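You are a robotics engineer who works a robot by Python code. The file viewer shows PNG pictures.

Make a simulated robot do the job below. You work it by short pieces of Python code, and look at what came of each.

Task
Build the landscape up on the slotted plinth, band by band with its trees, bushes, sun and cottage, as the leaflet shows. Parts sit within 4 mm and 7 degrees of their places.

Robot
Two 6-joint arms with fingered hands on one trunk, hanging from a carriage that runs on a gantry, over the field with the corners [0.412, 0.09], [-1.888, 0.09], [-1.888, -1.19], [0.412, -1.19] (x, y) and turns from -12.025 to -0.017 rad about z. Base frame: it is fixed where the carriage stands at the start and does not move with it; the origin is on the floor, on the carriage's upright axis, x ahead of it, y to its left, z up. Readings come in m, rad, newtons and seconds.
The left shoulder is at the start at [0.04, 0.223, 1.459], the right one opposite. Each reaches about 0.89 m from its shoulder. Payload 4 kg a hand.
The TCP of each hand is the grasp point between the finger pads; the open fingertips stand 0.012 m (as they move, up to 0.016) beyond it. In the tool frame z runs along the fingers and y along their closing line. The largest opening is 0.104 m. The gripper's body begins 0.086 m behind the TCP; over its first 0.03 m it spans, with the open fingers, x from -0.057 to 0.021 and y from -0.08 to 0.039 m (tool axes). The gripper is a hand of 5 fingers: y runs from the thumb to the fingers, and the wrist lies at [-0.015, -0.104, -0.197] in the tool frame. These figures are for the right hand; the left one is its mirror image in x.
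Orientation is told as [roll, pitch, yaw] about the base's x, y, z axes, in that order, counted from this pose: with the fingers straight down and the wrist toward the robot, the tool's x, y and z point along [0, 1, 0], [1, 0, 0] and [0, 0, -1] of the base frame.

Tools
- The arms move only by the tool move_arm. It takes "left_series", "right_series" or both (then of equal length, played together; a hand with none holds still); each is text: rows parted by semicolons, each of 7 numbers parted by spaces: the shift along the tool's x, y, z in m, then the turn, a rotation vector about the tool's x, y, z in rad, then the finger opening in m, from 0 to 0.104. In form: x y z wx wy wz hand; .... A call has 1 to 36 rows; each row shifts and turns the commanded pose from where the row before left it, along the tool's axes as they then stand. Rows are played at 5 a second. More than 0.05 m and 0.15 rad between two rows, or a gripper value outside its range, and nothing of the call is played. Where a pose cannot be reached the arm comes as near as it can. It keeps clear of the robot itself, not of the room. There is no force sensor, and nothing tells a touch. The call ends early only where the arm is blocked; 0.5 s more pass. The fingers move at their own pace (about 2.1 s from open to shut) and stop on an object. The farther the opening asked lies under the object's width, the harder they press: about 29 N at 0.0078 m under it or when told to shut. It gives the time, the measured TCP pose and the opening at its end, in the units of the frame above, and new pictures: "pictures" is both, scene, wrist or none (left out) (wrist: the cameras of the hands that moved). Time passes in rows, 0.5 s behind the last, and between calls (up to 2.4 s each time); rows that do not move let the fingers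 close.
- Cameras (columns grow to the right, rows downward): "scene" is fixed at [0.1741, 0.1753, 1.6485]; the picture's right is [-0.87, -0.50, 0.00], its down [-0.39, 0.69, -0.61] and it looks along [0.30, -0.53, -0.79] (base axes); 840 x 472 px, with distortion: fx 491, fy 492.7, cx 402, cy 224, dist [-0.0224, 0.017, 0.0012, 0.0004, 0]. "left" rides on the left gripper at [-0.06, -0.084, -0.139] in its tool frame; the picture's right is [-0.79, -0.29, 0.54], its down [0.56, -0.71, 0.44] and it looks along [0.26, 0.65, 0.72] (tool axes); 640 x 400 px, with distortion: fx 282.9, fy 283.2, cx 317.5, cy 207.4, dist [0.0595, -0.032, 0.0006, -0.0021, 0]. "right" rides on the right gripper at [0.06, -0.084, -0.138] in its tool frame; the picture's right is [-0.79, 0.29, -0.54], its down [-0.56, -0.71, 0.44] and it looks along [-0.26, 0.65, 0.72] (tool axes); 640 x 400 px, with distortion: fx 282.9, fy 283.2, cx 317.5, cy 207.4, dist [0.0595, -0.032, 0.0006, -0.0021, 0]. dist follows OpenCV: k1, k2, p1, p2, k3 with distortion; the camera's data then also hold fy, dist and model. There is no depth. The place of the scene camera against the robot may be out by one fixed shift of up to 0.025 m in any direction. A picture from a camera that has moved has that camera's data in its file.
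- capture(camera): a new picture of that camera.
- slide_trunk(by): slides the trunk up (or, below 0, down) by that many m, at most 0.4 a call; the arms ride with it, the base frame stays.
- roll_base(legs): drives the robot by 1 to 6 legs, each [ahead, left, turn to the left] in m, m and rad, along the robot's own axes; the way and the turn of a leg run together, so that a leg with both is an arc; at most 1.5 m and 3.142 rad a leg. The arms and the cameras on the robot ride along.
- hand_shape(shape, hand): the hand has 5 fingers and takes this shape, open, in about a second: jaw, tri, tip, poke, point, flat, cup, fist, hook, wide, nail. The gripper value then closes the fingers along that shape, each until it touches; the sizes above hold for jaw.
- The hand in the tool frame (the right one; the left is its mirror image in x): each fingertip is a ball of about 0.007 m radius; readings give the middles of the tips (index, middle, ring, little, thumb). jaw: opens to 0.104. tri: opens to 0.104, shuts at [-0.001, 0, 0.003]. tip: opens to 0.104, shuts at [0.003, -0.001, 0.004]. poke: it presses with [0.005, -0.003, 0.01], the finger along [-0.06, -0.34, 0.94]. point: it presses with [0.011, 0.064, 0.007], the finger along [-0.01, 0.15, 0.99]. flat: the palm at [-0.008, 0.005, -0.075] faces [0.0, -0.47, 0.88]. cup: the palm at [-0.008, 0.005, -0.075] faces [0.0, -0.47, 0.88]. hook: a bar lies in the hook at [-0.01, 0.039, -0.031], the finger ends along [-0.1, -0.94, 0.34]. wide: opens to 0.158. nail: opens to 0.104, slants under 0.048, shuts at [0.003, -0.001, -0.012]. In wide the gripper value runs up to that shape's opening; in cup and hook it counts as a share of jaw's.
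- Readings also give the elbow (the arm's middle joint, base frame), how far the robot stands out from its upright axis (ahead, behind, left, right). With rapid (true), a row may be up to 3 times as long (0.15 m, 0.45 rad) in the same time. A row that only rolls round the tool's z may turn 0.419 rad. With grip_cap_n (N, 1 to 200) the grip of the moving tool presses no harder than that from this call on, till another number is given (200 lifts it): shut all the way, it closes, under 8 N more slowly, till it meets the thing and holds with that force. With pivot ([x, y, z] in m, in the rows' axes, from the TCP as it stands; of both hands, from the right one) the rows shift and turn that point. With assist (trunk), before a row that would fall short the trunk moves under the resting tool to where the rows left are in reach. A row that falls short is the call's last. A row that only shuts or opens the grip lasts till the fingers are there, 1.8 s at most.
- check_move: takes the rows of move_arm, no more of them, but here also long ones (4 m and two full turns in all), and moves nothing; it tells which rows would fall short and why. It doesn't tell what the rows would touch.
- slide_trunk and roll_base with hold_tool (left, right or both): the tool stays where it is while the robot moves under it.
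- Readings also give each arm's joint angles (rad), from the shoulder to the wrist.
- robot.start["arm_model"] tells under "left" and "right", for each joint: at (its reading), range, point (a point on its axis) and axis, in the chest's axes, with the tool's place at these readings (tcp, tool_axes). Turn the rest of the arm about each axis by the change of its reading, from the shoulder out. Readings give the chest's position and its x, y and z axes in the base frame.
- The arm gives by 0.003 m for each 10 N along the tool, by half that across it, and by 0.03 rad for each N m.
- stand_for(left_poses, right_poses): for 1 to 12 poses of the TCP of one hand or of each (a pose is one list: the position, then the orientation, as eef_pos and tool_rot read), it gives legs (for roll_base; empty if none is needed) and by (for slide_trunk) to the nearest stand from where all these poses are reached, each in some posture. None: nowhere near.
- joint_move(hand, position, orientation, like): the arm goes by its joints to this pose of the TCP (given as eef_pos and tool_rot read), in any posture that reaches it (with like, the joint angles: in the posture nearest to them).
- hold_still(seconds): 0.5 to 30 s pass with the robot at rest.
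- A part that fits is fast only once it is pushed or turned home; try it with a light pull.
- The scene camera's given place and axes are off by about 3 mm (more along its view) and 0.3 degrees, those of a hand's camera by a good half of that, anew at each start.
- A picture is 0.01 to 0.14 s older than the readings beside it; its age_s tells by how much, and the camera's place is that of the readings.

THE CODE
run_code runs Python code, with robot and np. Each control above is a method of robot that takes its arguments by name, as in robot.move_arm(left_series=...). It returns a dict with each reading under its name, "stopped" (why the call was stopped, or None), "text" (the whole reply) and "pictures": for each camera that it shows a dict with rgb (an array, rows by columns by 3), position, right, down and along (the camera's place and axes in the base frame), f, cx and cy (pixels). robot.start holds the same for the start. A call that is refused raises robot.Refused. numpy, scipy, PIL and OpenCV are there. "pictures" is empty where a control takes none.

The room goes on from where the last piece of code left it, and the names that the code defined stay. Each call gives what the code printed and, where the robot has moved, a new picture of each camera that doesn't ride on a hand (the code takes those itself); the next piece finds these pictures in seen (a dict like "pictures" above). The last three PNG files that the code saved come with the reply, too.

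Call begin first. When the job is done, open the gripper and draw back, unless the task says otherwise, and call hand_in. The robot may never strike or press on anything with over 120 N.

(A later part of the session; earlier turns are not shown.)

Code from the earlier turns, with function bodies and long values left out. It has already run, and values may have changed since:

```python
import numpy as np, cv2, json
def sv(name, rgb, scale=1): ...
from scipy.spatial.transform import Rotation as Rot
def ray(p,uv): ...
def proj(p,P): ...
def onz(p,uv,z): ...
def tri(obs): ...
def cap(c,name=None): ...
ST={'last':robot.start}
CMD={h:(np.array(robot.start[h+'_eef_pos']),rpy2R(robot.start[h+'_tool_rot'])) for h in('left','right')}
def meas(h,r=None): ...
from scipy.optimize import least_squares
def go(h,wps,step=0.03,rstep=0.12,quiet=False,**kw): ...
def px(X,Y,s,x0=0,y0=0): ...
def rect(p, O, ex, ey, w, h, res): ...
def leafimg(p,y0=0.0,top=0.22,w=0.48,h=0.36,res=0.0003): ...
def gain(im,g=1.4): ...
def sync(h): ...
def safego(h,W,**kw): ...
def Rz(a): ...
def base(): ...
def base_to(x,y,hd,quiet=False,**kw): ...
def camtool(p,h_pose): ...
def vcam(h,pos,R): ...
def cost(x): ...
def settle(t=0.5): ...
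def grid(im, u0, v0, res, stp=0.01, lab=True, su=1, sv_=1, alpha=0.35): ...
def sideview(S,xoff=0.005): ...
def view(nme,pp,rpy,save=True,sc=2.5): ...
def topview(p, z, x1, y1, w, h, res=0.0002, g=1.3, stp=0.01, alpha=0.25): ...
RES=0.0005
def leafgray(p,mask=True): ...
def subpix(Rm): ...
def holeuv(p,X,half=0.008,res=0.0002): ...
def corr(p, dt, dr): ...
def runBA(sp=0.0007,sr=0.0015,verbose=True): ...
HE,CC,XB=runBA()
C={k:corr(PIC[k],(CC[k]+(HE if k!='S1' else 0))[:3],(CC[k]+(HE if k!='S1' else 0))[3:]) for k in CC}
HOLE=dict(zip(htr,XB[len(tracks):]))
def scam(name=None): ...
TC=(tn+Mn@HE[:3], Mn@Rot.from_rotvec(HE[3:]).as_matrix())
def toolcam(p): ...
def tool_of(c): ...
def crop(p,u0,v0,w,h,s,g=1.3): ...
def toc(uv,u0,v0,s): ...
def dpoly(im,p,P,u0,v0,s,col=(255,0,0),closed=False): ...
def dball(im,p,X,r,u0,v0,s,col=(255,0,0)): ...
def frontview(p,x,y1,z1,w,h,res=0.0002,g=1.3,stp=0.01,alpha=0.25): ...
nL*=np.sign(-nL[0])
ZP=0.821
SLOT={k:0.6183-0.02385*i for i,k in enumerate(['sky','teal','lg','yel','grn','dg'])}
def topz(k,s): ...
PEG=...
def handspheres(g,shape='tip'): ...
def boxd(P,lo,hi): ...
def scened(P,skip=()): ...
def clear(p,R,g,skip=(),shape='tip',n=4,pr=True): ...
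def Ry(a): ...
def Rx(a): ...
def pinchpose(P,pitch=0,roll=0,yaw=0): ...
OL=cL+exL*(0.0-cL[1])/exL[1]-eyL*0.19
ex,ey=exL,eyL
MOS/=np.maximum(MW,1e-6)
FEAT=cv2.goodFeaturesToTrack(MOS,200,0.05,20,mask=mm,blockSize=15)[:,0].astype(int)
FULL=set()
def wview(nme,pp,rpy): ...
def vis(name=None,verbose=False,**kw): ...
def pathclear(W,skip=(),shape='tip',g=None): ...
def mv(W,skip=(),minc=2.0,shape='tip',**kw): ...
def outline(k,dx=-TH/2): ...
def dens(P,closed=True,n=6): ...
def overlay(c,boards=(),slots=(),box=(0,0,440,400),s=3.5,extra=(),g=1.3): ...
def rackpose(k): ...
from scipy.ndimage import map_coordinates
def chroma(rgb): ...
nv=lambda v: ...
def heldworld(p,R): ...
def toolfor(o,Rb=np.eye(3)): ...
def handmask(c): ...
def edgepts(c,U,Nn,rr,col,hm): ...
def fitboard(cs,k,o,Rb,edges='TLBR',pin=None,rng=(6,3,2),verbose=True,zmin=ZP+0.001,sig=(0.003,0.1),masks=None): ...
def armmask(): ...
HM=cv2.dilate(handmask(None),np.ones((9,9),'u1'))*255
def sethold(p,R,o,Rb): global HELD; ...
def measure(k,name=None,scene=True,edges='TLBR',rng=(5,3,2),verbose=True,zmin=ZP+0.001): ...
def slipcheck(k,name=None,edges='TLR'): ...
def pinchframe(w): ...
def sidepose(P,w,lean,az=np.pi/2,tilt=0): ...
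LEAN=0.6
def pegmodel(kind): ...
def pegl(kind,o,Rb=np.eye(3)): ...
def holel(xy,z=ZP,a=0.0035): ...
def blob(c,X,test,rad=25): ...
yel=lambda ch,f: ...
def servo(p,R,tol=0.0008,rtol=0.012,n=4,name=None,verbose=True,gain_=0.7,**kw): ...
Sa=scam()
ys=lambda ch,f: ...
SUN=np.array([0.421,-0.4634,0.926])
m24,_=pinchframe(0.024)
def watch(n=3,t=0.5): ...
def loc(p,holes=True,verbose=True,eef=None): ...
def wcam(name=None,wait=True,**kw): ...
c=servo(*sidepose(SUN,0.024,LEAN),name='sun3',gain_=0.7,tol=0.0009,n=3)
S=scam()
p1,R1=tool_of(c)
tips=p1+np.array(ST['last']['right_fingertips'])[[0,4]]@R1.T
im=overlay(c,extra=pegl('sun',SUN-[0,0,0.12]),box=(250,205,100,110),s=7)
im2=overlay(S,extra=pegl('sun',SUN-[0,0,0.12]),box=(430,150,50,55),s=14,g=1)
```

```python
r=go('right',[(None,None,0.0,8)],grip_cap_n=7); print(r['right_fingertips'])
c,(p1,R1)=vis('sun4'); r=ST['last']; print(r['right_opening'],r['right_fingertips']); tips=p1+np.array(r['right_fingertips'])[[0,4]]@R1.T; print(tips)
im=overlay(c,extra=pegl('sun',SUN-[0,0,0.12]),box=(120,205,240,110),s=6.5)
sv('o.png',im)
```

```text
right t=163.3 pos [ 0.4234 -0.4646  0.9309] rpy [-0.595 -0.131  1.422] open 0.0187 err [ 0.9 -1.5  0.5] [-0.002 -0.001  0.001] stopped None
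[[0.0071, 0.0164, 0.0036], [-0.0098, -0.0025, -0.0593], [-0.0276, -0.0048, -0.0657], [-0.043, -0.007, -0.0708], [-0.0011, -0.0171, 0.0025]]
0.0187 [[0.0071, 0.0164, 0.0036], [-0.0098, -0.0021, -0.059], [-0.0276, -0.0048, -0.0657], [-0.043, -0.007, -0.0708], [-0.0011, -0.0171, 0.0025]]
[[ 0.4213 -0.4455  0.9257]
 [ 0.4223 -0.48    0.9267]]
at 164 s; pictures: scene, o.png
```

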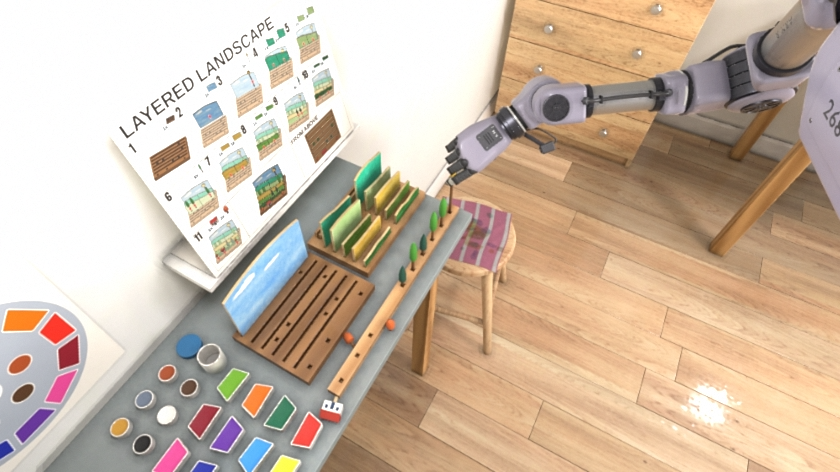

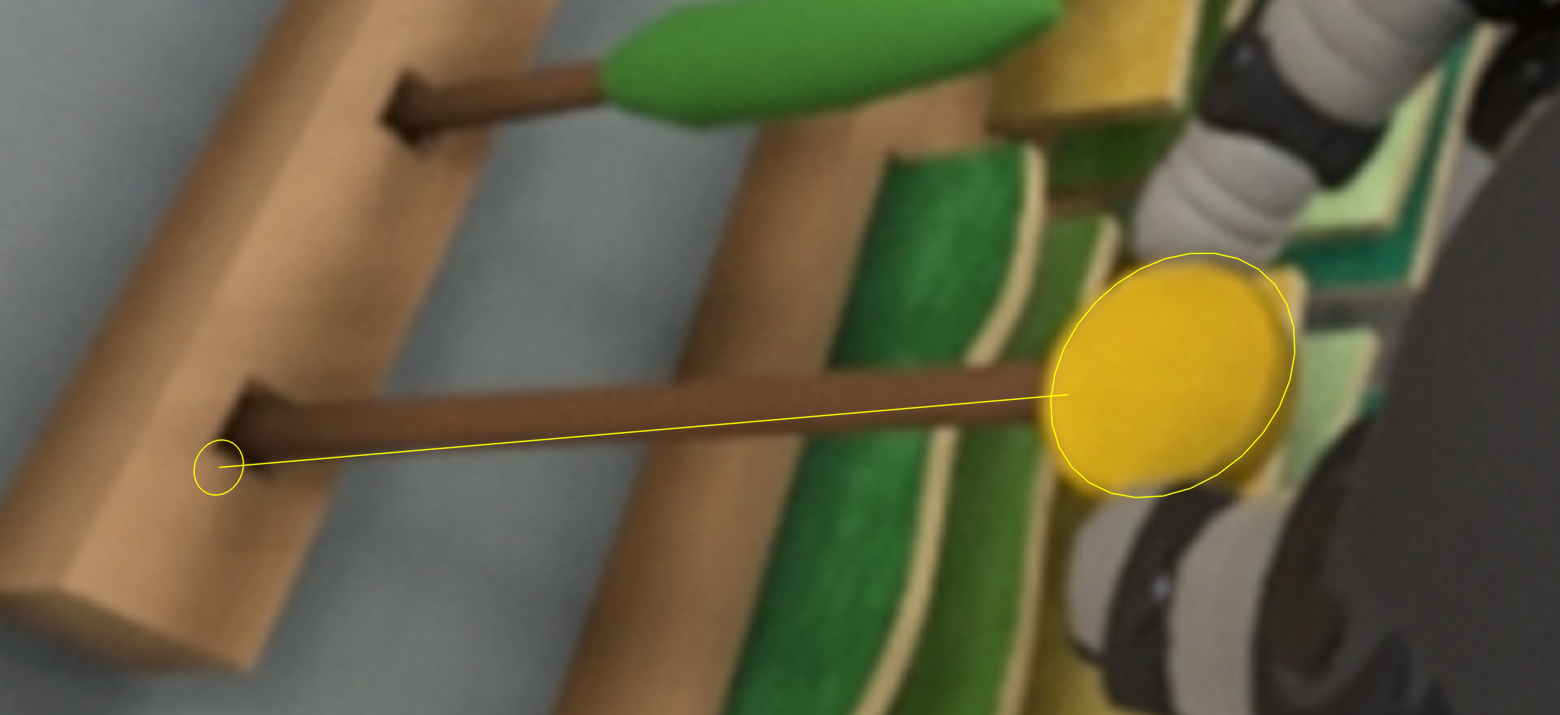

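```python
def alignrot(a,b):
    a=nv(a);b=nv(b); v=np.cross(a,b); s=np.linalg.norm(v); return Rot.from_rotvec(v/max(s,1e-9)*np.arctan2(s,a@b)).as_matrix()
CMD['right']=(p1,R1); disc=tips.mean(0); hole=np.array([0.4178,-0.4600,0.811]); Q=alignrot(disc-hole,[0,0,1]); print(np.degrees(Rot.from_matrix(Q).as_rotvec()))
pu,Ru=hole+Q@(p1-hole),Q@R1
go('right',[(pu,Ru,None,3),(pu+[0,0,0.012],None,None,5),(pu+[0,0,0.035],None,None,4)])
c,(p1,R1)=vis('sun5'); r=ST['last']; print(r['right_opening'],r['right_fingertips']); S=scam()
tips=p1+np.array(r['right_fingertips'])[[0,4]]@R1.T; D=tips.mean(0); print(D)
sv('o.png',overlay(c,extra=pegl('sun',D-[0,0,0.12]),box=(120,205,240,110),s=6.5))
sv('s.png',overlay(S,extra=pegl('sun',D-[0,0,0.12]),box=(425,140,70,80),s=11,g=1))
```

```text
[-1.3598 -1.9779  0.    ]
right t=166.7 pos [ 0.4188 -0.4611  0.9648] rpy [-0.632 -0.117  1.425] open 0.0188 err [ 0.4 -0.9 -0.8] [ 0.003 -0.001 -0.001] stopped None
0.0196 [[0.0071, 0.0164, 0.0036], [-0.0098, -0.0021, -0.059], [-0.0276, -0.0048, -0.0657], [-0.043, -0.007, -0.0708], [0.0, -0.0171, 0.0035]]
[ 0.4172 -0.4596  0.9597]
at 167 s; pictures: scene, o.png, s.png
```

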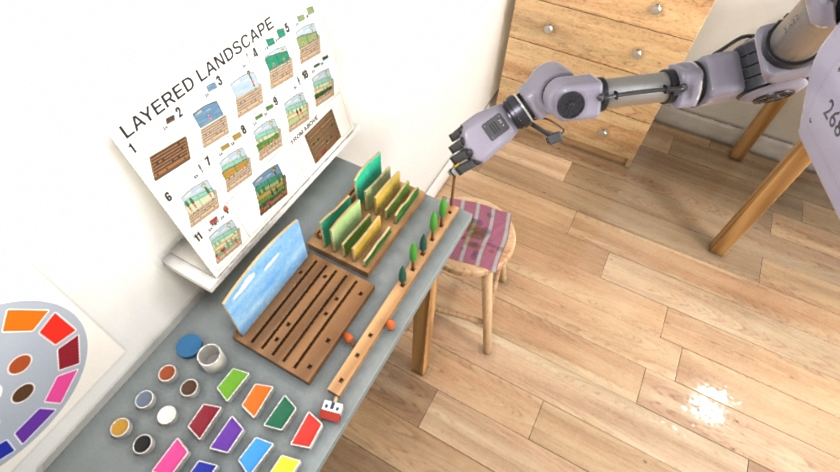

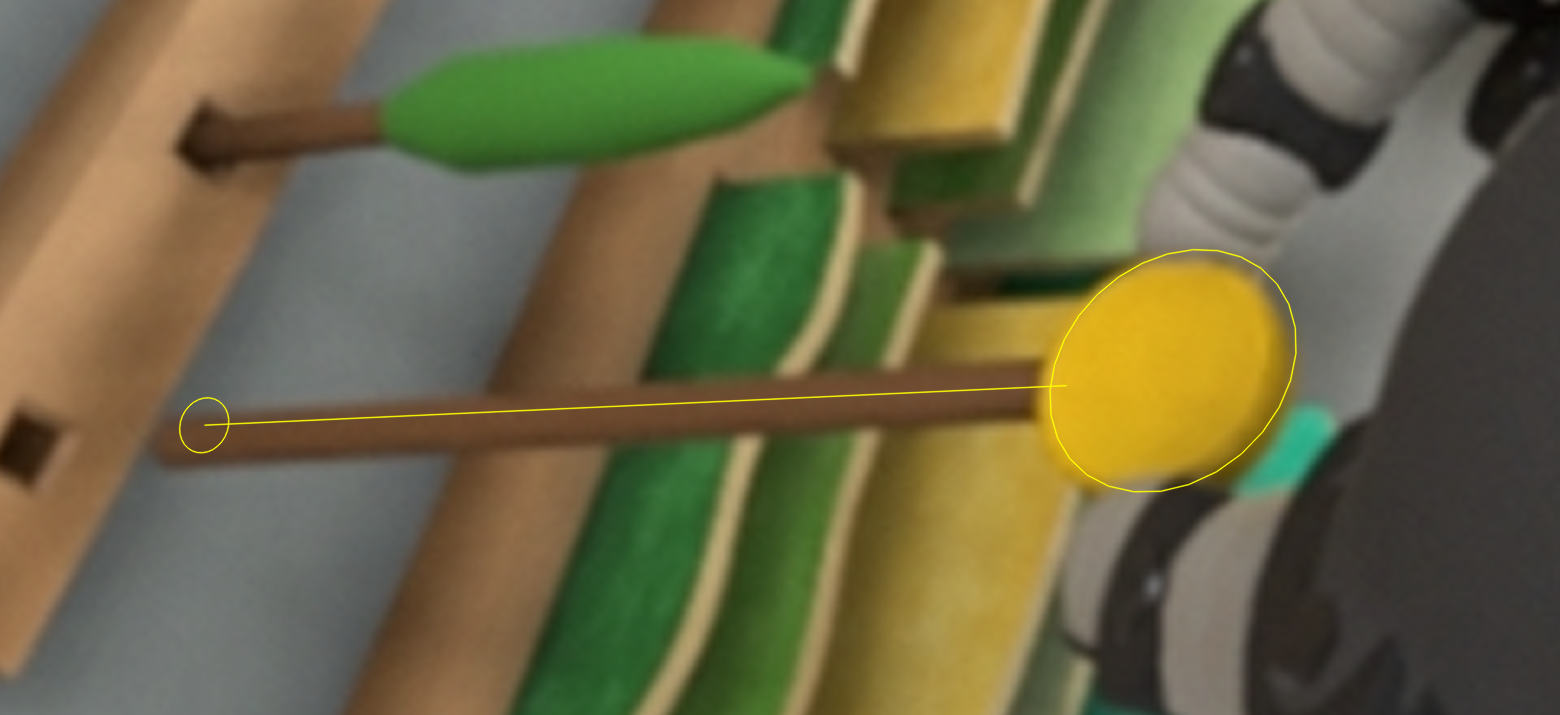

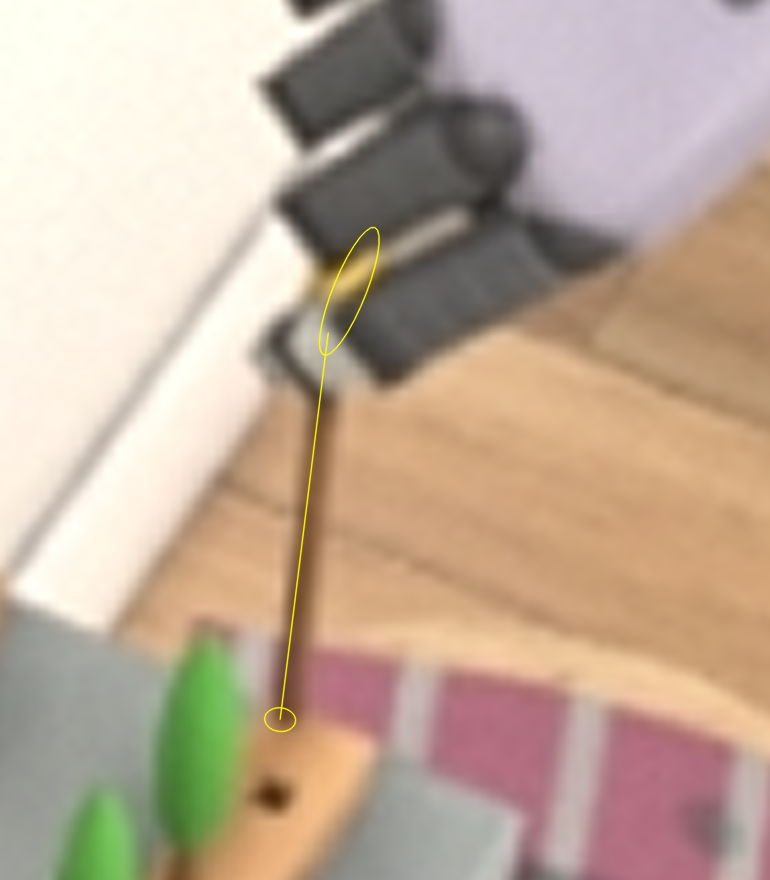

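```python
PEG['sun']['pos']=None; HELD=(R1.T@(D-[0,0,0.12]-p1),R1.T.copy())
p,R=CMD['right']; mv([(p+[0,0,0.10],None)],step=0.02)
base_to(-0.02,0.0,0.35); settle(1.0); sync('right')
mv([toolfor([0.56,-0.1743,0.93]),toolfor([0.59,-0.1743,0.845])],step=0.015)
c,(p1,R1)=vis('sun6',verbose=True); S=scam('Ssun6'); o,Rb=heldworld(p1,R1); print(o)
sv('o.png',overlay(c,extra=pegl('sun',o,Rb)+holel(HOLE['sun']),box=(120,190,240,130),s=6.5))
sv('s.png',overlay(S,extra=pegl('sun',o,Rb)+holel(HOLE['sun']),box=(260,195,70,90),s=11,g=1))
```

```text
path clearance (55.7, 't1', 'index0')
right t=168.7 pos [ 0.4191 -0.4603  1.0659] rpy [-0.632 -0.117  1.425] open 0.0196 err [ 0.7 -0.1  0.3] [ 0.003 -0.001 -0.001] stopped None
base [-0.017  -0.0016  0.3427] right [0.4852, -0.2038, 1.0659] [-0.635, -0.114, 1.422]
path clearance (24.6, 'sky', 'index0')
right t=174.8 pos [ 0.5905 -0.1742  0.9693] rpy [-0.635 -0.114  1.422] open 0.0183 err [-0.2  0.4 -0.7] [-0.003 -0.002 -0.004] stopped None
loc: leaf 2 holes ['sun', 't1'] corr [ 1.1 -0.9  0.5  0.7  1.1  0.1] rms 0.97
[ 0.5889 -0.1726  0.8452]
at 175 s; pictures: scene, o.png, s.png
```

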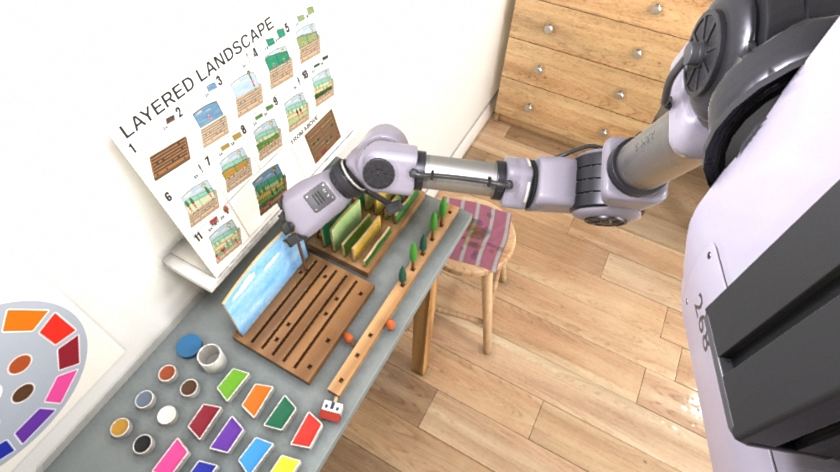

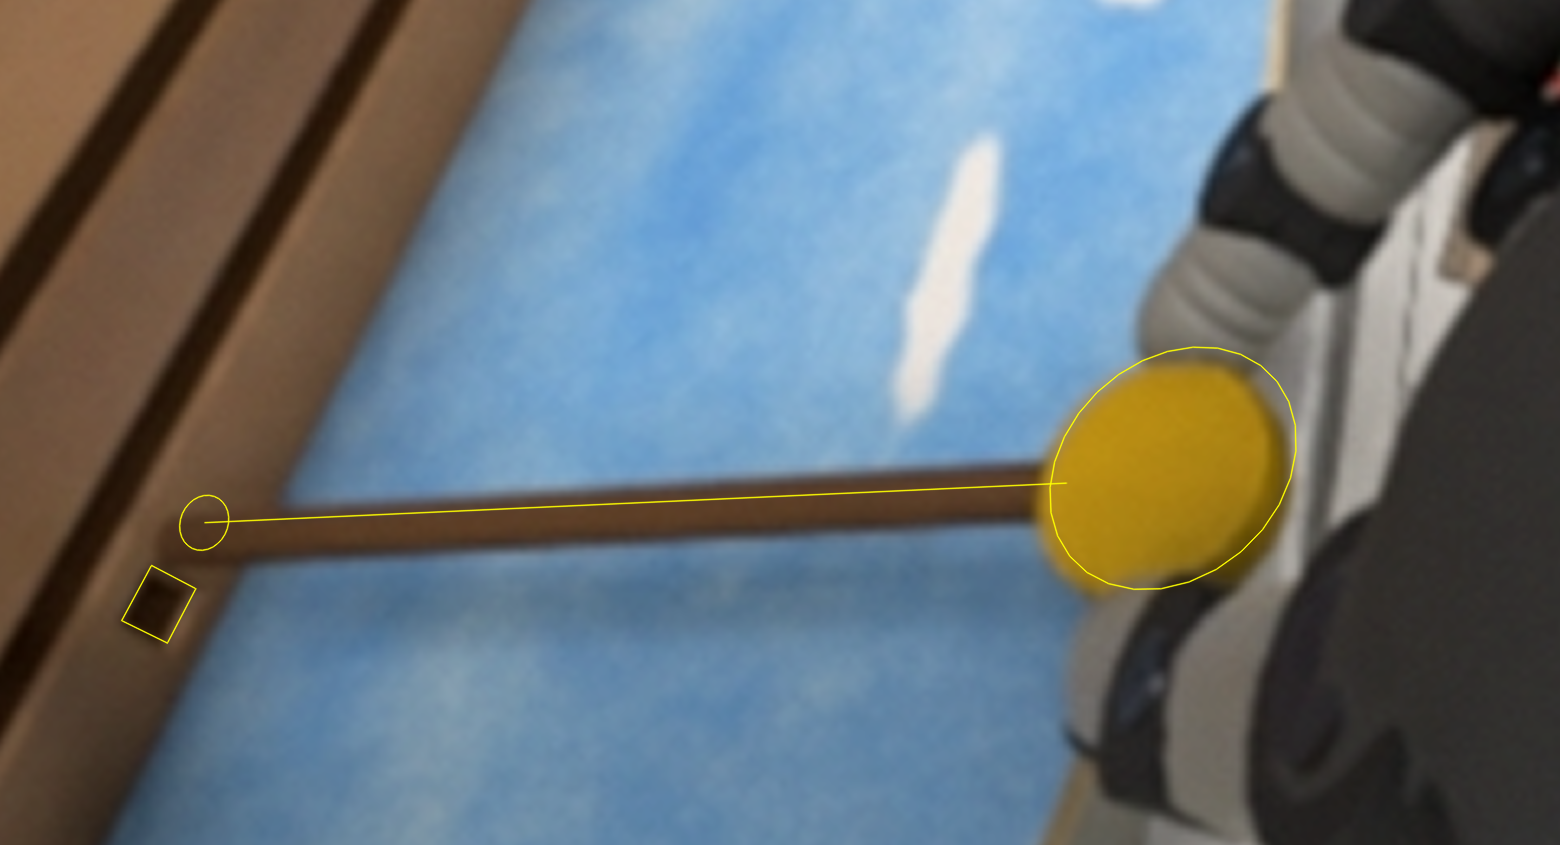

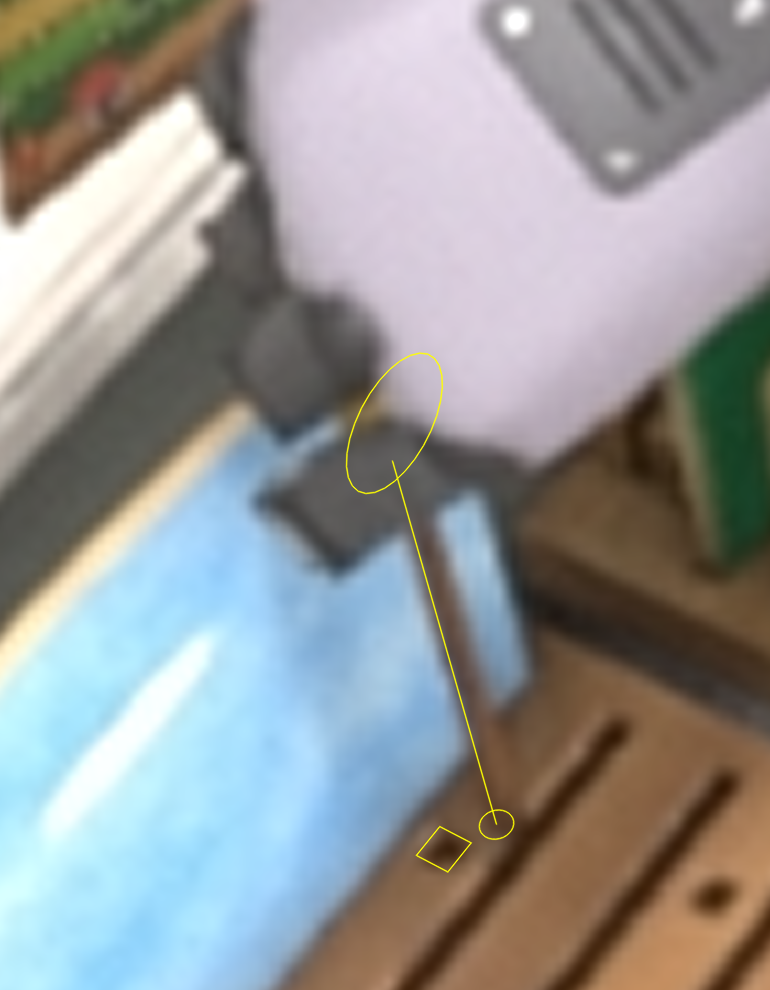

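```python
FULLS={'sky'}
def slotmarks(q):
    X=[];U=[];N=[]; red=q['rgb'][...,0].astype('f4'); H,W_=red.shape; ds=np.arange(-0.007,0.00701,0.0002)
    for k,x in SLOT.items():
        if k in FULLS: continue
        for y in np.arange(-0.2,-0.02,0.012):
            P0=np.array([x,y,0.8207]); d=q['position']-P0
            if np.linalg.norm(d)>0.4 or d[2]/np.hypot(d[0],d[2])<0.6: continue
            pr=0
            for dy in(-0.001,0,0.001):
                L=proj(q,np.c_[x+ds,np.full(len(ds),y+dy),np.full(len(ds),0.8207)])
                if L.min()<2 or L[:,0].max()>W_-3 or L[:,1].max()>H-3 or (H==400 and HM[L[:,1].astype(int),L[:,0].astype(int)].any()): pr=None;break
                pr=pr+map_coordinates(red,[L[:,1],L[:,0]],order=1)/3
            if pr is None: continue
            a_,b_=pr[:10].mean(),pr[-10:].mean(); lo=pr[22:49].min()
            if min(a_,b_)-lo<22 or abs(a_-b_)>0.45*max(a_,b_): continue
            th=lo+0.62*(min(a_,b_)-lo); I=np.where(pr<th)[0]; w=(I[-1]-I[0]+1)*0.2
            if not(4.6<w<7.2) or len(I)<0.85*(I[-1]-I[0]): continue
            i0=I[0]-(th-pr[I[0]])/(pr[I[0]-1]-pr[I[0]]); i1=I[-1]+(th-pr[I[-1]])/(pr[min(I[-1]+1,len(pr)-1)]-pr[I[-1]]+1e-6); off=-0.007+0.0001*(i0+i1)
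            u=proj(q,[[x+off,y,0.8207],[x+off,y+0.001,0.8207]]); t=nv(u[1]-u[0]); X.append(P0);U.append(u[0]);N.append([t[1],-t[0]])
    return np.array(X),np.array(U),np.array(N)
def loc(p,holes=True,verbose=True,eef=None):
    q=corr(p,HE[:3],HE[3:]); sp,sr=0.0007,0.0012
    if eef is not None:
        pt,Rt=tool_of(q); pe,Re=eef
        if np.linalg.norm(pt-pe)<0.005:
            Rm=Rot.from_rotvec(0.3*Rot.from_matrix(Re@Rt.T).as_rotvec()).as_matrix()@Rt; pm=pt+0.4*(pe-pt)
            q['position']=pm+Rm@TC[0]; q['right'],q['down'],q['along']=(Rm@TC[1]).T; sp=0.0006
    g,m=leafgray(q); X=[];U=[]
    for i,j in FEAT:
        if not m[j,i]: continue
        Xf=OL+ex*i*RES+ey*j*RES; d=Xf-q['position']
        if np.linalg.norm(d)>0.42 or abs(d@nL)/np.linalg.norm(d)<0.35: continue
        s=subpix(cv2.matchTemplate(g[j-28:j+29,i-28:i+29],MOS[j-18:j+19,i-18:i+19],cv2.TM_CCOEFF_NORMED))
        if s and s[2]>0.9: X.append(Xf); U.append(proj(q,OL+ex*(i+s[0]-10)*RES+ey*(j+s[1]-10)*RES)[0])
    if len(X)<5: X=[];U=[]
    nl=len(X); hs=[]
    for k,H in HOLE.items():
        d=q['position']-H
        if k in FULL or np.linalg.norm(d)>0.36 or d[2]/np.linalg.norm(d)<0.6: continue
        u0=proj(q,H)[0]
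        if not(8<u0[0]<632 and 8<u0[1]<392) or HM[int(u0[1]),int(u0[0])]: continue
        uv=holeuv(q,H)
        if uv is not None and np.linalg.norm(uv-u0)<2.5: X.append(H);U.append(uv); hs.append(k)
    Xs,Us,Ns=slotmarks(q)
    if not X and not len(Xs):
        if verbose: print('loc: no marks')
        return q
    X=np.array(X);U=np.array(U)
    def e_(x):
        o=corr(q,x[:3],x[3:]); return ((proj(o,X)-U).ravel() if len(X) else np.zeros(0)),(((proj(o,Xs)-Us)*Ns).sum(1) if len(Xs) else np.zeros(0))
    def g_(x):
        a_,b_=e_(x); r=np.r_[a_/0.25,b_/0.5]; return np.r_[np.sign(r)*np.sqrt(2.25*np.log1p(r**2/2.25)),x[:3]/sp,x[3:]/sr]
    s=least_squares(g_,np.zeros(6),x_scale=1e-3); a_,b_=e_(s.x)
    if verbose: print('loc: leaf',nl,'holes',hs,'slots',len(Xs),'corr',np.round(s.x*1000,1),'rms',np.sqrt((a_**2).mean()).round(2) if len(a_) else None,np.sqrt((b_**2).mean()).round(2) if len(b_) else None)
    return corr(q,s.x[:3],s.x[3:])
for k in ['w1','w2','w3']:
    Xs,Us,Ns=slotmarks(C[k]); print(k,[ (s_,np.round(np.mean([onz(C[k],u,0.8207)[0] for x_,u in zip(Xs,Us) if abs(x_[0]-SLOT[s_])<1e-6]),4)) for s_ in ['teal','lg','yel','grn','dg']])
def axismarks(c,A,B,n=12,half=0.008):
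    # centre line of a rod from A to B: list of pixels
    rgb=c['rgb'].astype('f4'); out=[]
    for t in np.linspace(0,1,n):
        P=A+(B-A)*t; u=proj(c,[P,P+nv(B-A)*0.001]); T=nv(u[1]-u[0]); N=np.array([T[1],-T[0]]); sc=c['f']/np.linalg.norm(P-c['position']); hp=max(half*sc,4.5); ts=np.arange(-hp,hp+0.01,0.2)
        pr=sum(np.stack([map_coordinates(rgb[...,j],[(u[0]+ts[:,None]*N+w*T)[:,1],(u[0]+ts[:,None]*N+w*T)[:,0]],order=1) for j in range(3)],1) for w in(-1,0,1))/3
        L_,R_=pr[:4].mean(0),pr[-4:].mean(0); bg=L_+(R_-L_)*np.linspace(0,1,len(ts))[:,None]; d=np.linalg.norm(pr-bg,axis=1); j=np.argmax(cv2.GaussianBlur(d[:,None],(0,0),0.002*sc/0.2)[:,0]); fg=pr[j]
        if min(np.linalg.norm(fg-L_),np.linalg.norm(fg-R_))<22: continue
        fl=np.clip((pr[:j]-L_)@(fg-L_)/((fg-L_)@(fg-L_)),0,1); fr=np.clip((pr[j:]-R_)@(fg-R_)/((fg-R_)@(fg-R_)),0,1)
        e0=ts[j]-0.1-fl.sum()*0.2; e1=ts[j]-0.1+fr.sum()*0.2; out.append((u[0]+N*(e0+e1)/2,(e1-e0)/sc,t))
    return out
def fitaxis(obs,o,d,L):
    # obs: list of (cam, [pixels]); returns point at height of o and direction
    def f(x):
        A=o+[x[0],x[1],0]; B=o+d*L+[x[2],x[3],0]; r=[]
        for c,us in obs:
            for u in us:
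                O,v=ray(c,u); n_=nv(np.cross(v,B-A)); r.append((A-O)@n_/0.0003)
        return np.r_[r,x/0.004]
    s=least_squares(f,np.zeros(4),loss='soft_l1',x_scale=1e-3); x=s.x; A=o+[x[0],x[1],0]; B=o+d*L+[x[2],x[3],0]
    print('  axis shift',np.round(x*1000,1),'rms mm',(np.sqrt((f(x)[:-4]**2).mean())*0.3).round(2)); return A,nv(B-A)
c,(p1,R1)=vis('sun6',verbose=True); o,Rb=heldworld(p1,R1); d=Rb[:,2]
mw=axismarks(c,o+d*0.02,o+d*0.10); ms=axismarks(S,o+d*0.04,o+d*0.085); print([round(m[1]*1000,1) for m in mw],[round(m[1]*1000,1) for m in ms])
A,d1=fitaxis([(c,[m[0] for m in mw]),(S,[m[0] for m in ms])],o,d,0.12); print(o,A,d1,A+d1*0.12,p1+R1@m24)
def alongaxis(c,uv,A,d):
    O,v=ray(c,uv); t=np.linalg.lstsq(np.c_[d,-v],O-A,rcond=None)[0][0]; return A+d*t
print('tip',alongaxis(c,px(183,541,6.5,120,190),A,d1),'disc',alongaxis(c,px(1165,482,6.5,120,190),A,d1))
```

```text
w1 [('teal', np.float64(0.5944)), ('lg', np.float64(0.5707)), ('yel', np.float64(0.5466)), ('grn', np.float64(0.5227)), ('dg', np.float64(0.4987))]
w2 [('teal', np.float64(0.5944)), ('lg', np.float64(0.5708)), ('yel', np.float64(0.5466)), ('grn', np.float64(0.523)), ('dg', np.float64(0.4988))]
w3 [('teal', np.float64(0.5942)), ('lg', np.float64(0.5707)), ('yel', np.float64(0.5466)), ('grn', np.float64(0.5228)), ('dg', np.float64(0.4988))]
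loc: leaf 0 holes ['t1'] slots 74 corr [ 1.  -0.7  0.6  0.6  1.6  0.8] rms 0.25 0.12
[np.float64(6.2), np.float64(6.3), np.float64(6.7), np.float64(6.5), np.float64(6.7), np.float64(6.7), np.float64(6.6), np.float64(6.7), np.float64(6.6), np.float64(6.5), np.float64(7.2), np.float64(6.2)] [np.float64(5.7), np.float64(6.1), np.float64(6.2), np.float64(6.2), np.float64(6.1), np.float64(6.0), np.float64(5.9), np.float64(5.8), np.float64(5.7), np.float64(5.7), np.float64(5.4), np.float64(4.8)]
  axis shift [ 2.  -3.6 -1.4 -1.2] rms mm 0.1
[ 0.5892 -0.1727  0.8452] [ 0.5912 -0.1763  0.8452] [-0.0295  0.0187  0.9994] [ 0.5876 -0.1741  0.9651] [ 0.5891 -0.1738  0.9653]
tip [ 0.5912 -0.1764  0.8422] disc [ 0.5876 -0.1741  0.9642]
at 176 s; pictures: scene
```

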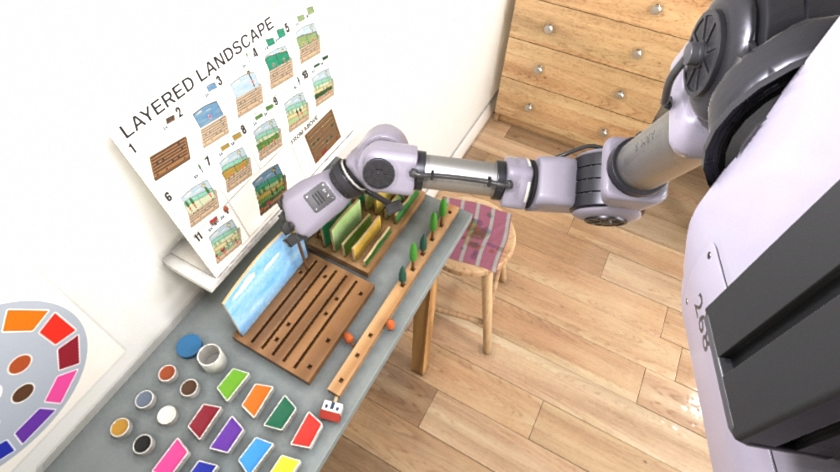

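```python
def fitaxis(obs,o,d,L,top=None):
    def f(x):
        A=o+[x[0],x[1],0]; B=o+d*L+[x[2],x[3],0]; r=[]
        for c,us in obs:
            sg=0.0003*np.sqrt(max(len(us),1)/3)*(1 if c['rgb'].shape[0]==400 else 1.3)
            for u in us:
                O,v=ray(c,u); n_=nv(np.cross(v,B-A)); r.append((A-O)@n_/sg)
        return np.r_[r,x/0.004,((B-top)[:2]/0.001 if top is not None else [0,0])]
    s=least_squares(f,np.zeros(4),loss='soft_l1',x_scale=1e-3); x=s.x; A=o+[x[0],x[1],0]; B=o+d*L+[x[2],x[3],0]
    print('  axis shift',np.round(x*1000,1),'n',[len(u) for c,u in obs],'chi',np.sqrt((f(x)[:-6]**2).mean()).round(2)); return A,nv(B-A)
def pinchmid(p1,R1): return p1+R1@np.array(ST['last']['right_fingertips'])[[0,4]].mean(0)
def measure_sun():
    c,(p1,R1)=vis(verbose=True); S=scam(); o,Rb=heldworld(p1,R1); d=Rb[:,2]
    mw=axismarks(c,o+d*0.015,o+d*0.10); ms=axismarks(S,o+d*0.02,o+d*0.085)
    A,d1=fitaxis([(c,[m[0] for m in mw if 0.005<m[1]<0.0075]),(S,[m[0] for m in ms if 0.005<m[1]<0.0075])],o,d,0.122,p1+R1@m24)
    Rb=alignrot(d,d1)@Rb; sethold(p1,R1,A,Rb); CMD['right']=(p1,R1); print('  tip',A,'axis',d1); return c,S,A,Rb
sethold(p1,R1,np.array([0.5908,-0.1764,0.8422]),alignrot(d,nv([-0.02,0.02,1]))@Rb); CMD['right']=(p1,R1)
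tgt=np.array([*HOLE['sun'][:2],ZP+0.006])
mv([toolfor(tgt+[0,0,0.008])+(None,4),toolfor(tgt)+(None,3)],step=0.006)
c,S,A,Rb=measure_sun()
go('right',[toolfor(tgt)+(None,2)],quiet=True)
c,S,A,Rb=measure_sun(); print((A-tgt)*1000)
sv('o.png',overlay(c,extra=pegl('sun',A,Rb)+holel(HOLE['sun']),box=(120,210,240,100),s=6.5,g=1.6))
sv('s.png',overlay(S,extra=pegl('sun',A,Rb)+holel(HOLE['sun']),box=(260,200,70,90),s=11,g=1))
```

```text
path clearance (2.5, 'sky', 'thumb0')
right t=177.4 pos [ 0.6093 -0.1747  0.9537] rpy [-0.609 -0.136  1.423] open 0.0188 err [ 1.4 -1.1 -1.3] [0.002 0.002 0.001] stopped None
loc: leaf 0 holes [] slots 70 corr [ 1.7  0.  -0.3  0.7  1.4 -0.7] rms None 0.16
  axis shift [-0.4 -0.4  0.9  0.3] n [0, 12] chi 0.19
  tip [ 0.6068 -0.1755  0.8266] axis [0.0127 0.0049 0.9999]
loc: leaf 0 holes ['t1'] slots 71 corr [ 0.7 -1.   0.5  1.   1.   0.5] rms 0.37 0.15
  axis shift [ 0.3  0.4 -0.4 -0.6] n [0, 12] chi 0.22
  tip [ 0.6062 -0.1733  0.8272] axis [-0.0049 -0.0104  0.9999]
[-0.2662  0.9568  0.157 ]
at 179 s; pictures: scene, o.png, s.png
```

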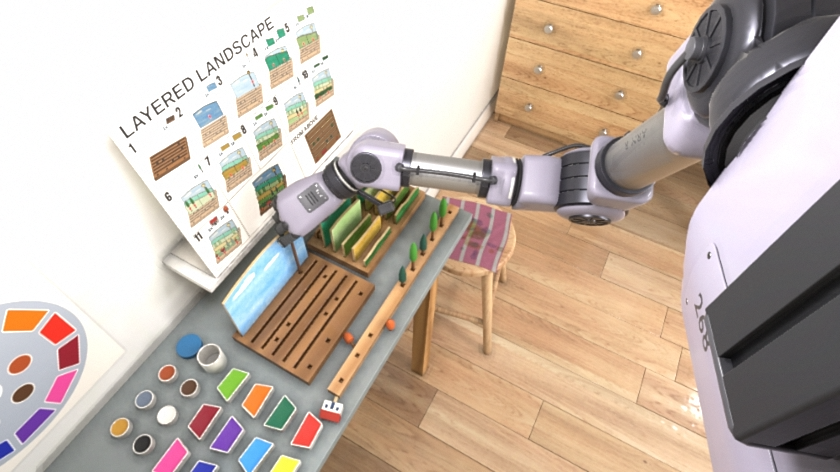

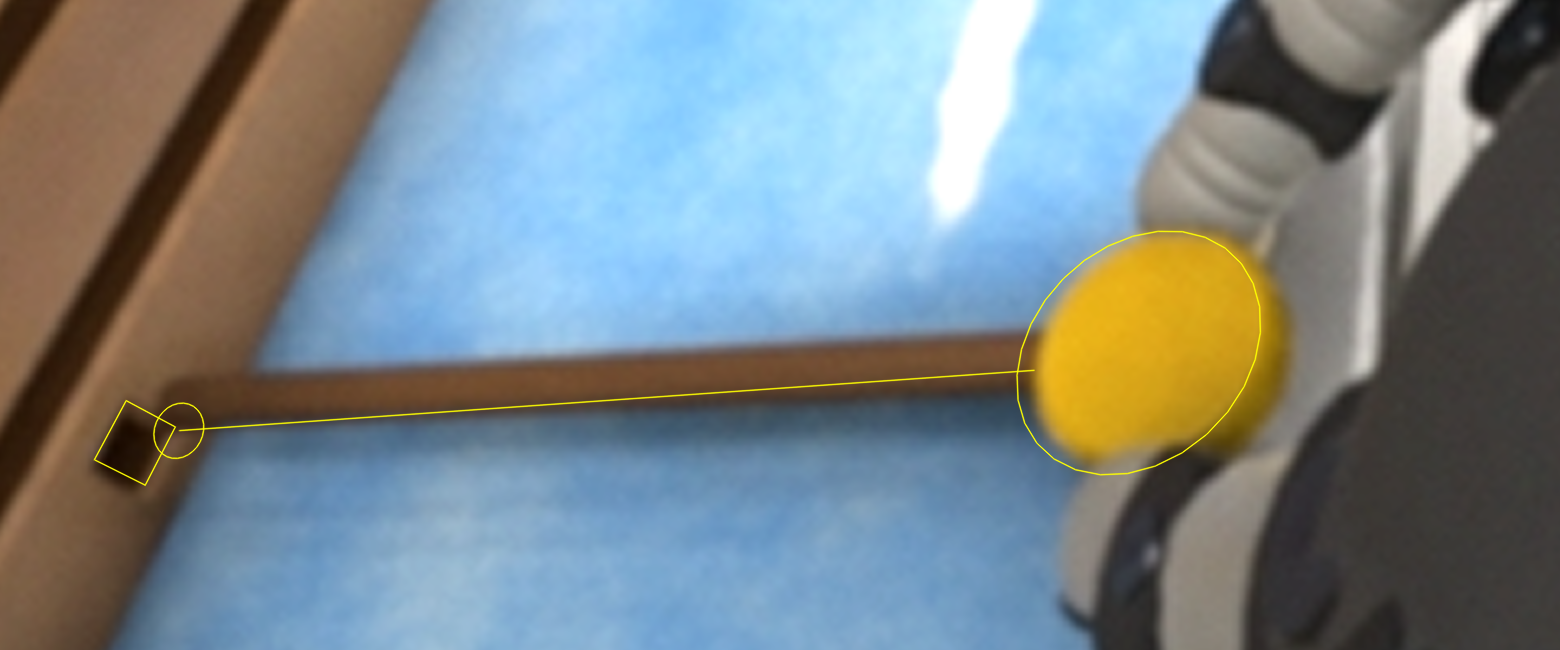

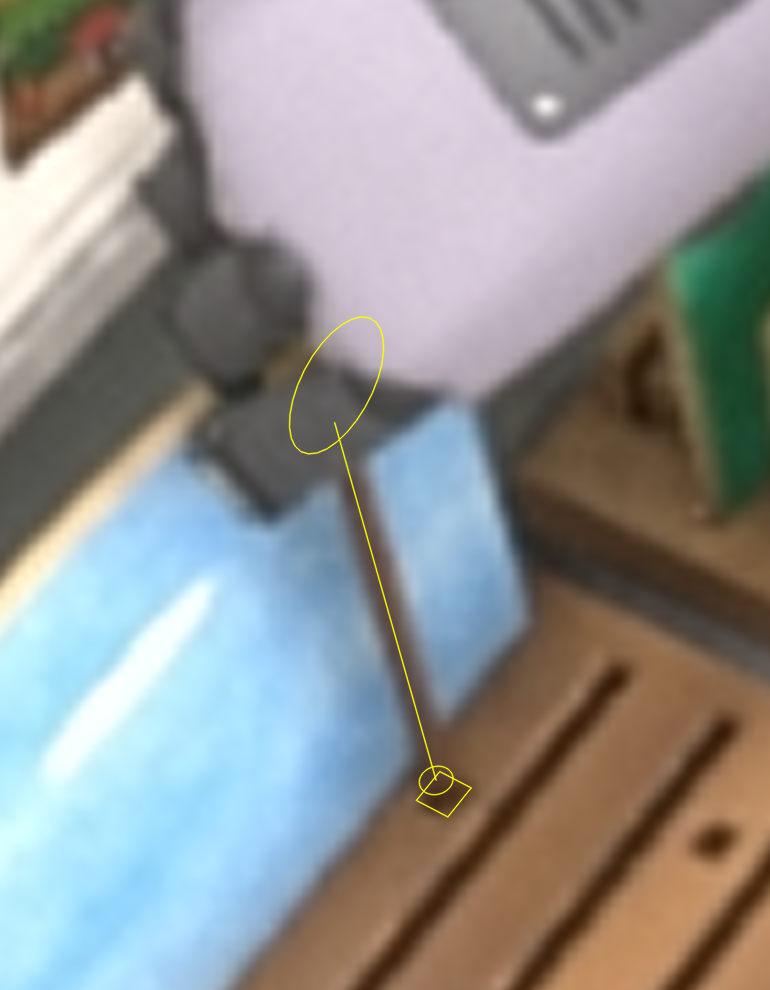

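```python
c6=C['sun6']; im=overlay(c6,extra=[np.array([[0.5912,-0.1764,0.8422],[0.5876,-0.1741,0.9642]])]+holel(HOLE['sun']),box=(120,210,240,100),s=6.5,g=1.6)
for m in mw: cv2.circle(im,tuple(np.round(toc(m[0],120,210,6.5)).astype(int).tolist()),3,(255,0,0),1)
d=Rb[:,2]; mw2=axismarks(c,A+d*0.015,A+d*0.10); print([round(m[1]*1000,1) for m in mw2])
im2=overlay(c,extra=pegl('sun',A,Rb)+holel(HOLE['sun']),box=(120,210,240,100),s=6.5,g=1.6)
for m in mw2: cv2.circle(im2,tuple(np.round(toc(m[0],120,210,6.5)).astype(int).tolist()),3,(255,0,0),1)
sv('o.png',np.vstack([im,im2]))
```

```text
[np.float64(8.5), np.float64(8.5), np.float64(8.3), np.float64(8.8), np.float64(8.7), np.float64(8.6), np.float64(9.0), np.float64(8.7), np.float64(8.9), np.float64(8.9), np.float64(8.7), np.float64(8.8)]
at 179 s; pictures: o.png
```

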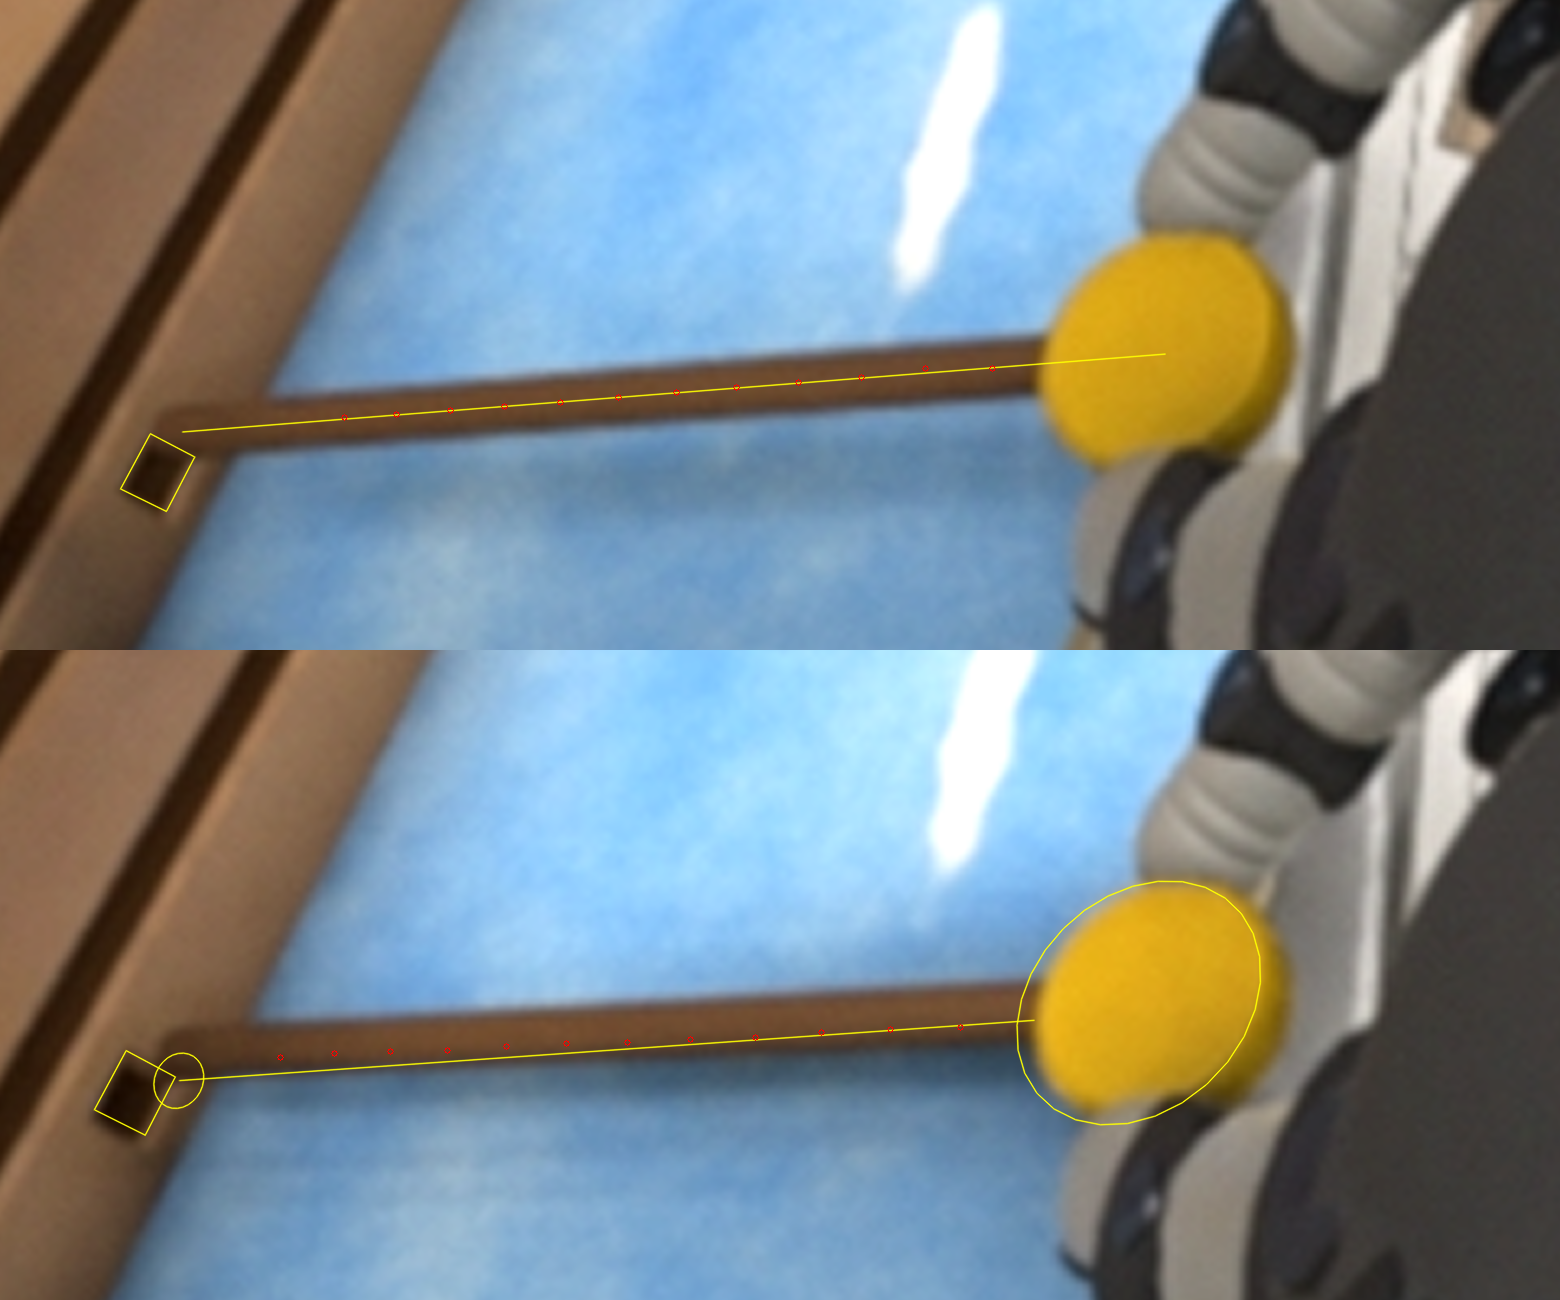

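```python
def rodmarks(c,A,B,col,n=12,r=0.003,rr=5):
    # both silhouettes by chroma; returns centre pixels and widths
    P=A+(B-A)*np.linspace(0,1,n)[:,None]; U=proj(c,P); T=proj(c,P+nv(B-A)*0.001)-U; T/=np.linalg.norm(T,axis=1)[:,None]; N=np.c_[T[:,1],-T[:,0]]
    sc=c['f']/((P-c['position'])@c['along']); ch,_=chroma(c['rgb']); out=[]
    for i in range(n):
        hp=r*sc[i]+rr+3; ts=np.arange(-hp,hp,0.2); L=U[i]+ts[:,None]*N[i]
        s_=np.stack([map_coordinates(ch[...,j],[L[:,1],L[:,0]],order=1) for j in range(3)],1)@col
        w=int(round(r*sc[i]/0.2)); box=np.convolve(s_,np.ones(2*w+1)/(2*w+1),'same'); box[:w+8]=-9; box[-w-8:]=-9; j=np.argmax(box); fg=s_[j-2:j+3].mean()
        a_,b_=s_[max(j-w-14,0):j-w-6].mean(),s_[j+w+7:j+w+15].mean()
        if min(fg-a_,fg-b_)<0.05: continue
        e0=ts[j]-0.1-np.clip((s_[max(j-w-10,0):j]-a_)/(fg-a_),0,1).sum()*0.2; e1=ts[j]-0.1+np.clip((s_[j:j+w+10]-b_)/(fg-b_),0,1).sum()*0.2
        out.append((U[i]+N[i]*(e0+e1)/2,(e1-e0)/sc[i]))
    return out
BR=nv([1,0,-1])
for i in range(8):
    r=settle(0.5); q=dict(c); q['rgb']=cap('right')['rgb']; m=rodmarks(q,A+d*0.02,A+d*0.10,BR,6)
    print(r['time'],[round(float(x[0][1]),2) for x in m],round(np.mean([x[1] for x in m])*1000,1),r['right_fingertips'][0],r['right_fingertips'][4])
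```

```text
179.6 [270.63, 269.73, 268.83, 267.89, 266.95, 265.71] 5.1 [0.0071, 0.0164, 0.0036] [-0.0002, -0.0168, 0.0031]
180.1 [270.6, 269.75, 268.81, 267.9, 266.97, 265.73] 5.1 [0.0071, 0.0164, 0.0036] [-0.0002, -0.0168, 0.0031]
180.7 [270.62, 269.7, 268.82, 267.86, 266.85, 265.77] 5.1 [0.0071, 0.0164, 0.0036] [-0.0002, -0.0168, 0.0031]
181.2 [270.54, 269.72, 268.82, 267.86, 266.96, 265.74] 5.0 [0.0071, 0.0164, 0.0036] [-0.0002, -0.0168, 0.0031]
181.7 [275.16, 273.64, 272.14, 270.5, 268.78, 267.1] 5.2 [0.0071, 0.0164, 0.0036] [-0.0014, -0.0176, 0.0028]
182.2 [275.23, 273.72, 272.19, 270.57, 268.85, 267.12] 5.2 [0.0071, 0.0164, 0.0036] [-0.0014, -0.0176, 0.0028]
182.7 [275.22, 273.72, 272.18, 270.59, 268.88, 267.12] 5.2 [0.0071, 0.0164, 0.0036] [-0.0014, -0.0176, 0.0028]
183.2 [275.24, 273.75, 272.17, 270.55, 268.84, 267.16] 5.2 [0.0071, 0.0164, 0.0036] [-0.0014, -0.0176, 0.0028]
at 183 s; pictures: scene
```

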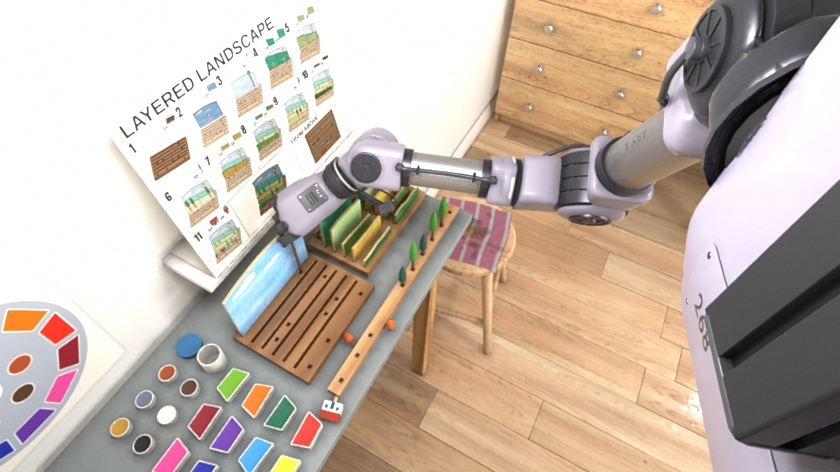

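```python
def wob(n=10):
    for i in range(n):
        r=settle(0.7); q=dict(c); q['rgb']=cap('right')['rgb']; m=rodmarks(q,A+d*0.02,A+d*0.10,BR,3,rr=8)
        print(r['time'],[round(float(x[0][1]),2) for x in m],r['right_opening'],r['right_fingertips'][0],r['right_fingertips'][4])
wob(8)
go('right',[(None,None,0.0,2)],quiet=True,grip_cap_n=12); print('cap 12'); wob(14)
```

```text
183.9 [275.29, 271.35, 267.12] 0.0193 [0.0071, 0.0164, 0.0036] [-0.0014, -0.0176, 0.0028]
184.6 [271.41, 268.84, 265.94] 0.0188 [0.0071, 0.0164, 0.0036] [0.0003, -0.017, 0.003]
185.3 [271.32, 268.77, 265.92] 0.0188 [0.0071, 0.0164, 0.0036] [0.0003, -0.017, 0.003]
186.0 [271.3, 268.74, 265.96] 0.0188 [0.0071, 0.0164, 0.0036] [0.0003, -0.017, 0.003]
186.7 [271.31, 268.79, 265.9] 0.0188 [0.0071, 0.0164, 0.0036] [0.0003, -0.017, 0.003]
187.4 [271.28, 268.76, 265.92] 0.0188 [0.0071, 0.0164, 0.0036] [0.0003, -0.017, 0.003]
188.1 [273.29, 270.32, 266.85] 0.0178 [0.0071, 0.0164, 0.0036] [-0.0014, -0.0166, 0.0029]
188.8 [273.28, 270.29, 266.77] 0.0178 [0.0071, 0.0164, 0.0036] [-0.0014, -0.0166, 0.0029]
cap 12
190.2 [278.26, 273.58, 268.25] 0.0149 [0.0073, 0.0151, 0.0058] [-0.0009, -0.0154, 0.0027]
190.9 [277.6, 273.0, 267.84] 0.015 [0.0073, 0.0151, 0.0058] [-0.0009, -0.0154, 0.0027]
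191.6 [277.58, 273.01, 267.88] 0.015 [0.0073, 0.0151, 0.0058] [-0.0009, -0.0154, 0.0027]
192.3 [277.61, 272.99, 267.9] 0.015 [0.0073, 0.0151, 0.0058] [-0.0009, -0.0154, 0.0027]
193.0 [273.18, 270.15, 266.7] 0.015 [0.0069, 0.0153, 0.004] [0.0002, -0.0166, 0.003]
193.7 [273.13, 270.15, 266.71] 0.015 [0.0069, 0.0153, 0.004] [0.0002, -0.0166, 0.003]
194.4 [273.2, 270.13, 266.77] 0.015 [0.0069, 0.0153, 0.004] [0.0002, -0.0166, 0.003]
195.1 [273.1, 270.16, 266.69] 0.015 [0.0069, 0.0153, 0.004] [0.0002, -0.0166, 0.003]
195.8 [273.13, 270.12, 266.75] 0.015 [0.0069, 0.0153, 0.004] [0.0002, -0.0166, 0.003]
196.5 [275.24, 271.56, 267.56] 0.015 [0.0069, 0.0153, 0.004] [-0.0009, -0.0166, 0.0023]
197.2 [275.29, 271.54, 267.62] 0.015 [0.0069, 0.0153, 0.004] [-0.0009, -0.0166, 0.0023]
197.9 [275.26, 271.53, 267.63] 0.015 [0.0069, 0.0153, 0.004] [-0.0009, -0.0166, 0.0023]
198.6 [275.26, 271.53, 267.59] 0.015 [0.0069, 0.0153, 0.004] [-0.0009, -0.0166, 0.0023]
199.3 [275.22, 271.53, 267.58] 0.015 [0.0069, 0.0153, 0.004] [-0.0009, -0.0166, 0.0023]
at 199 s; pictures: scene
```

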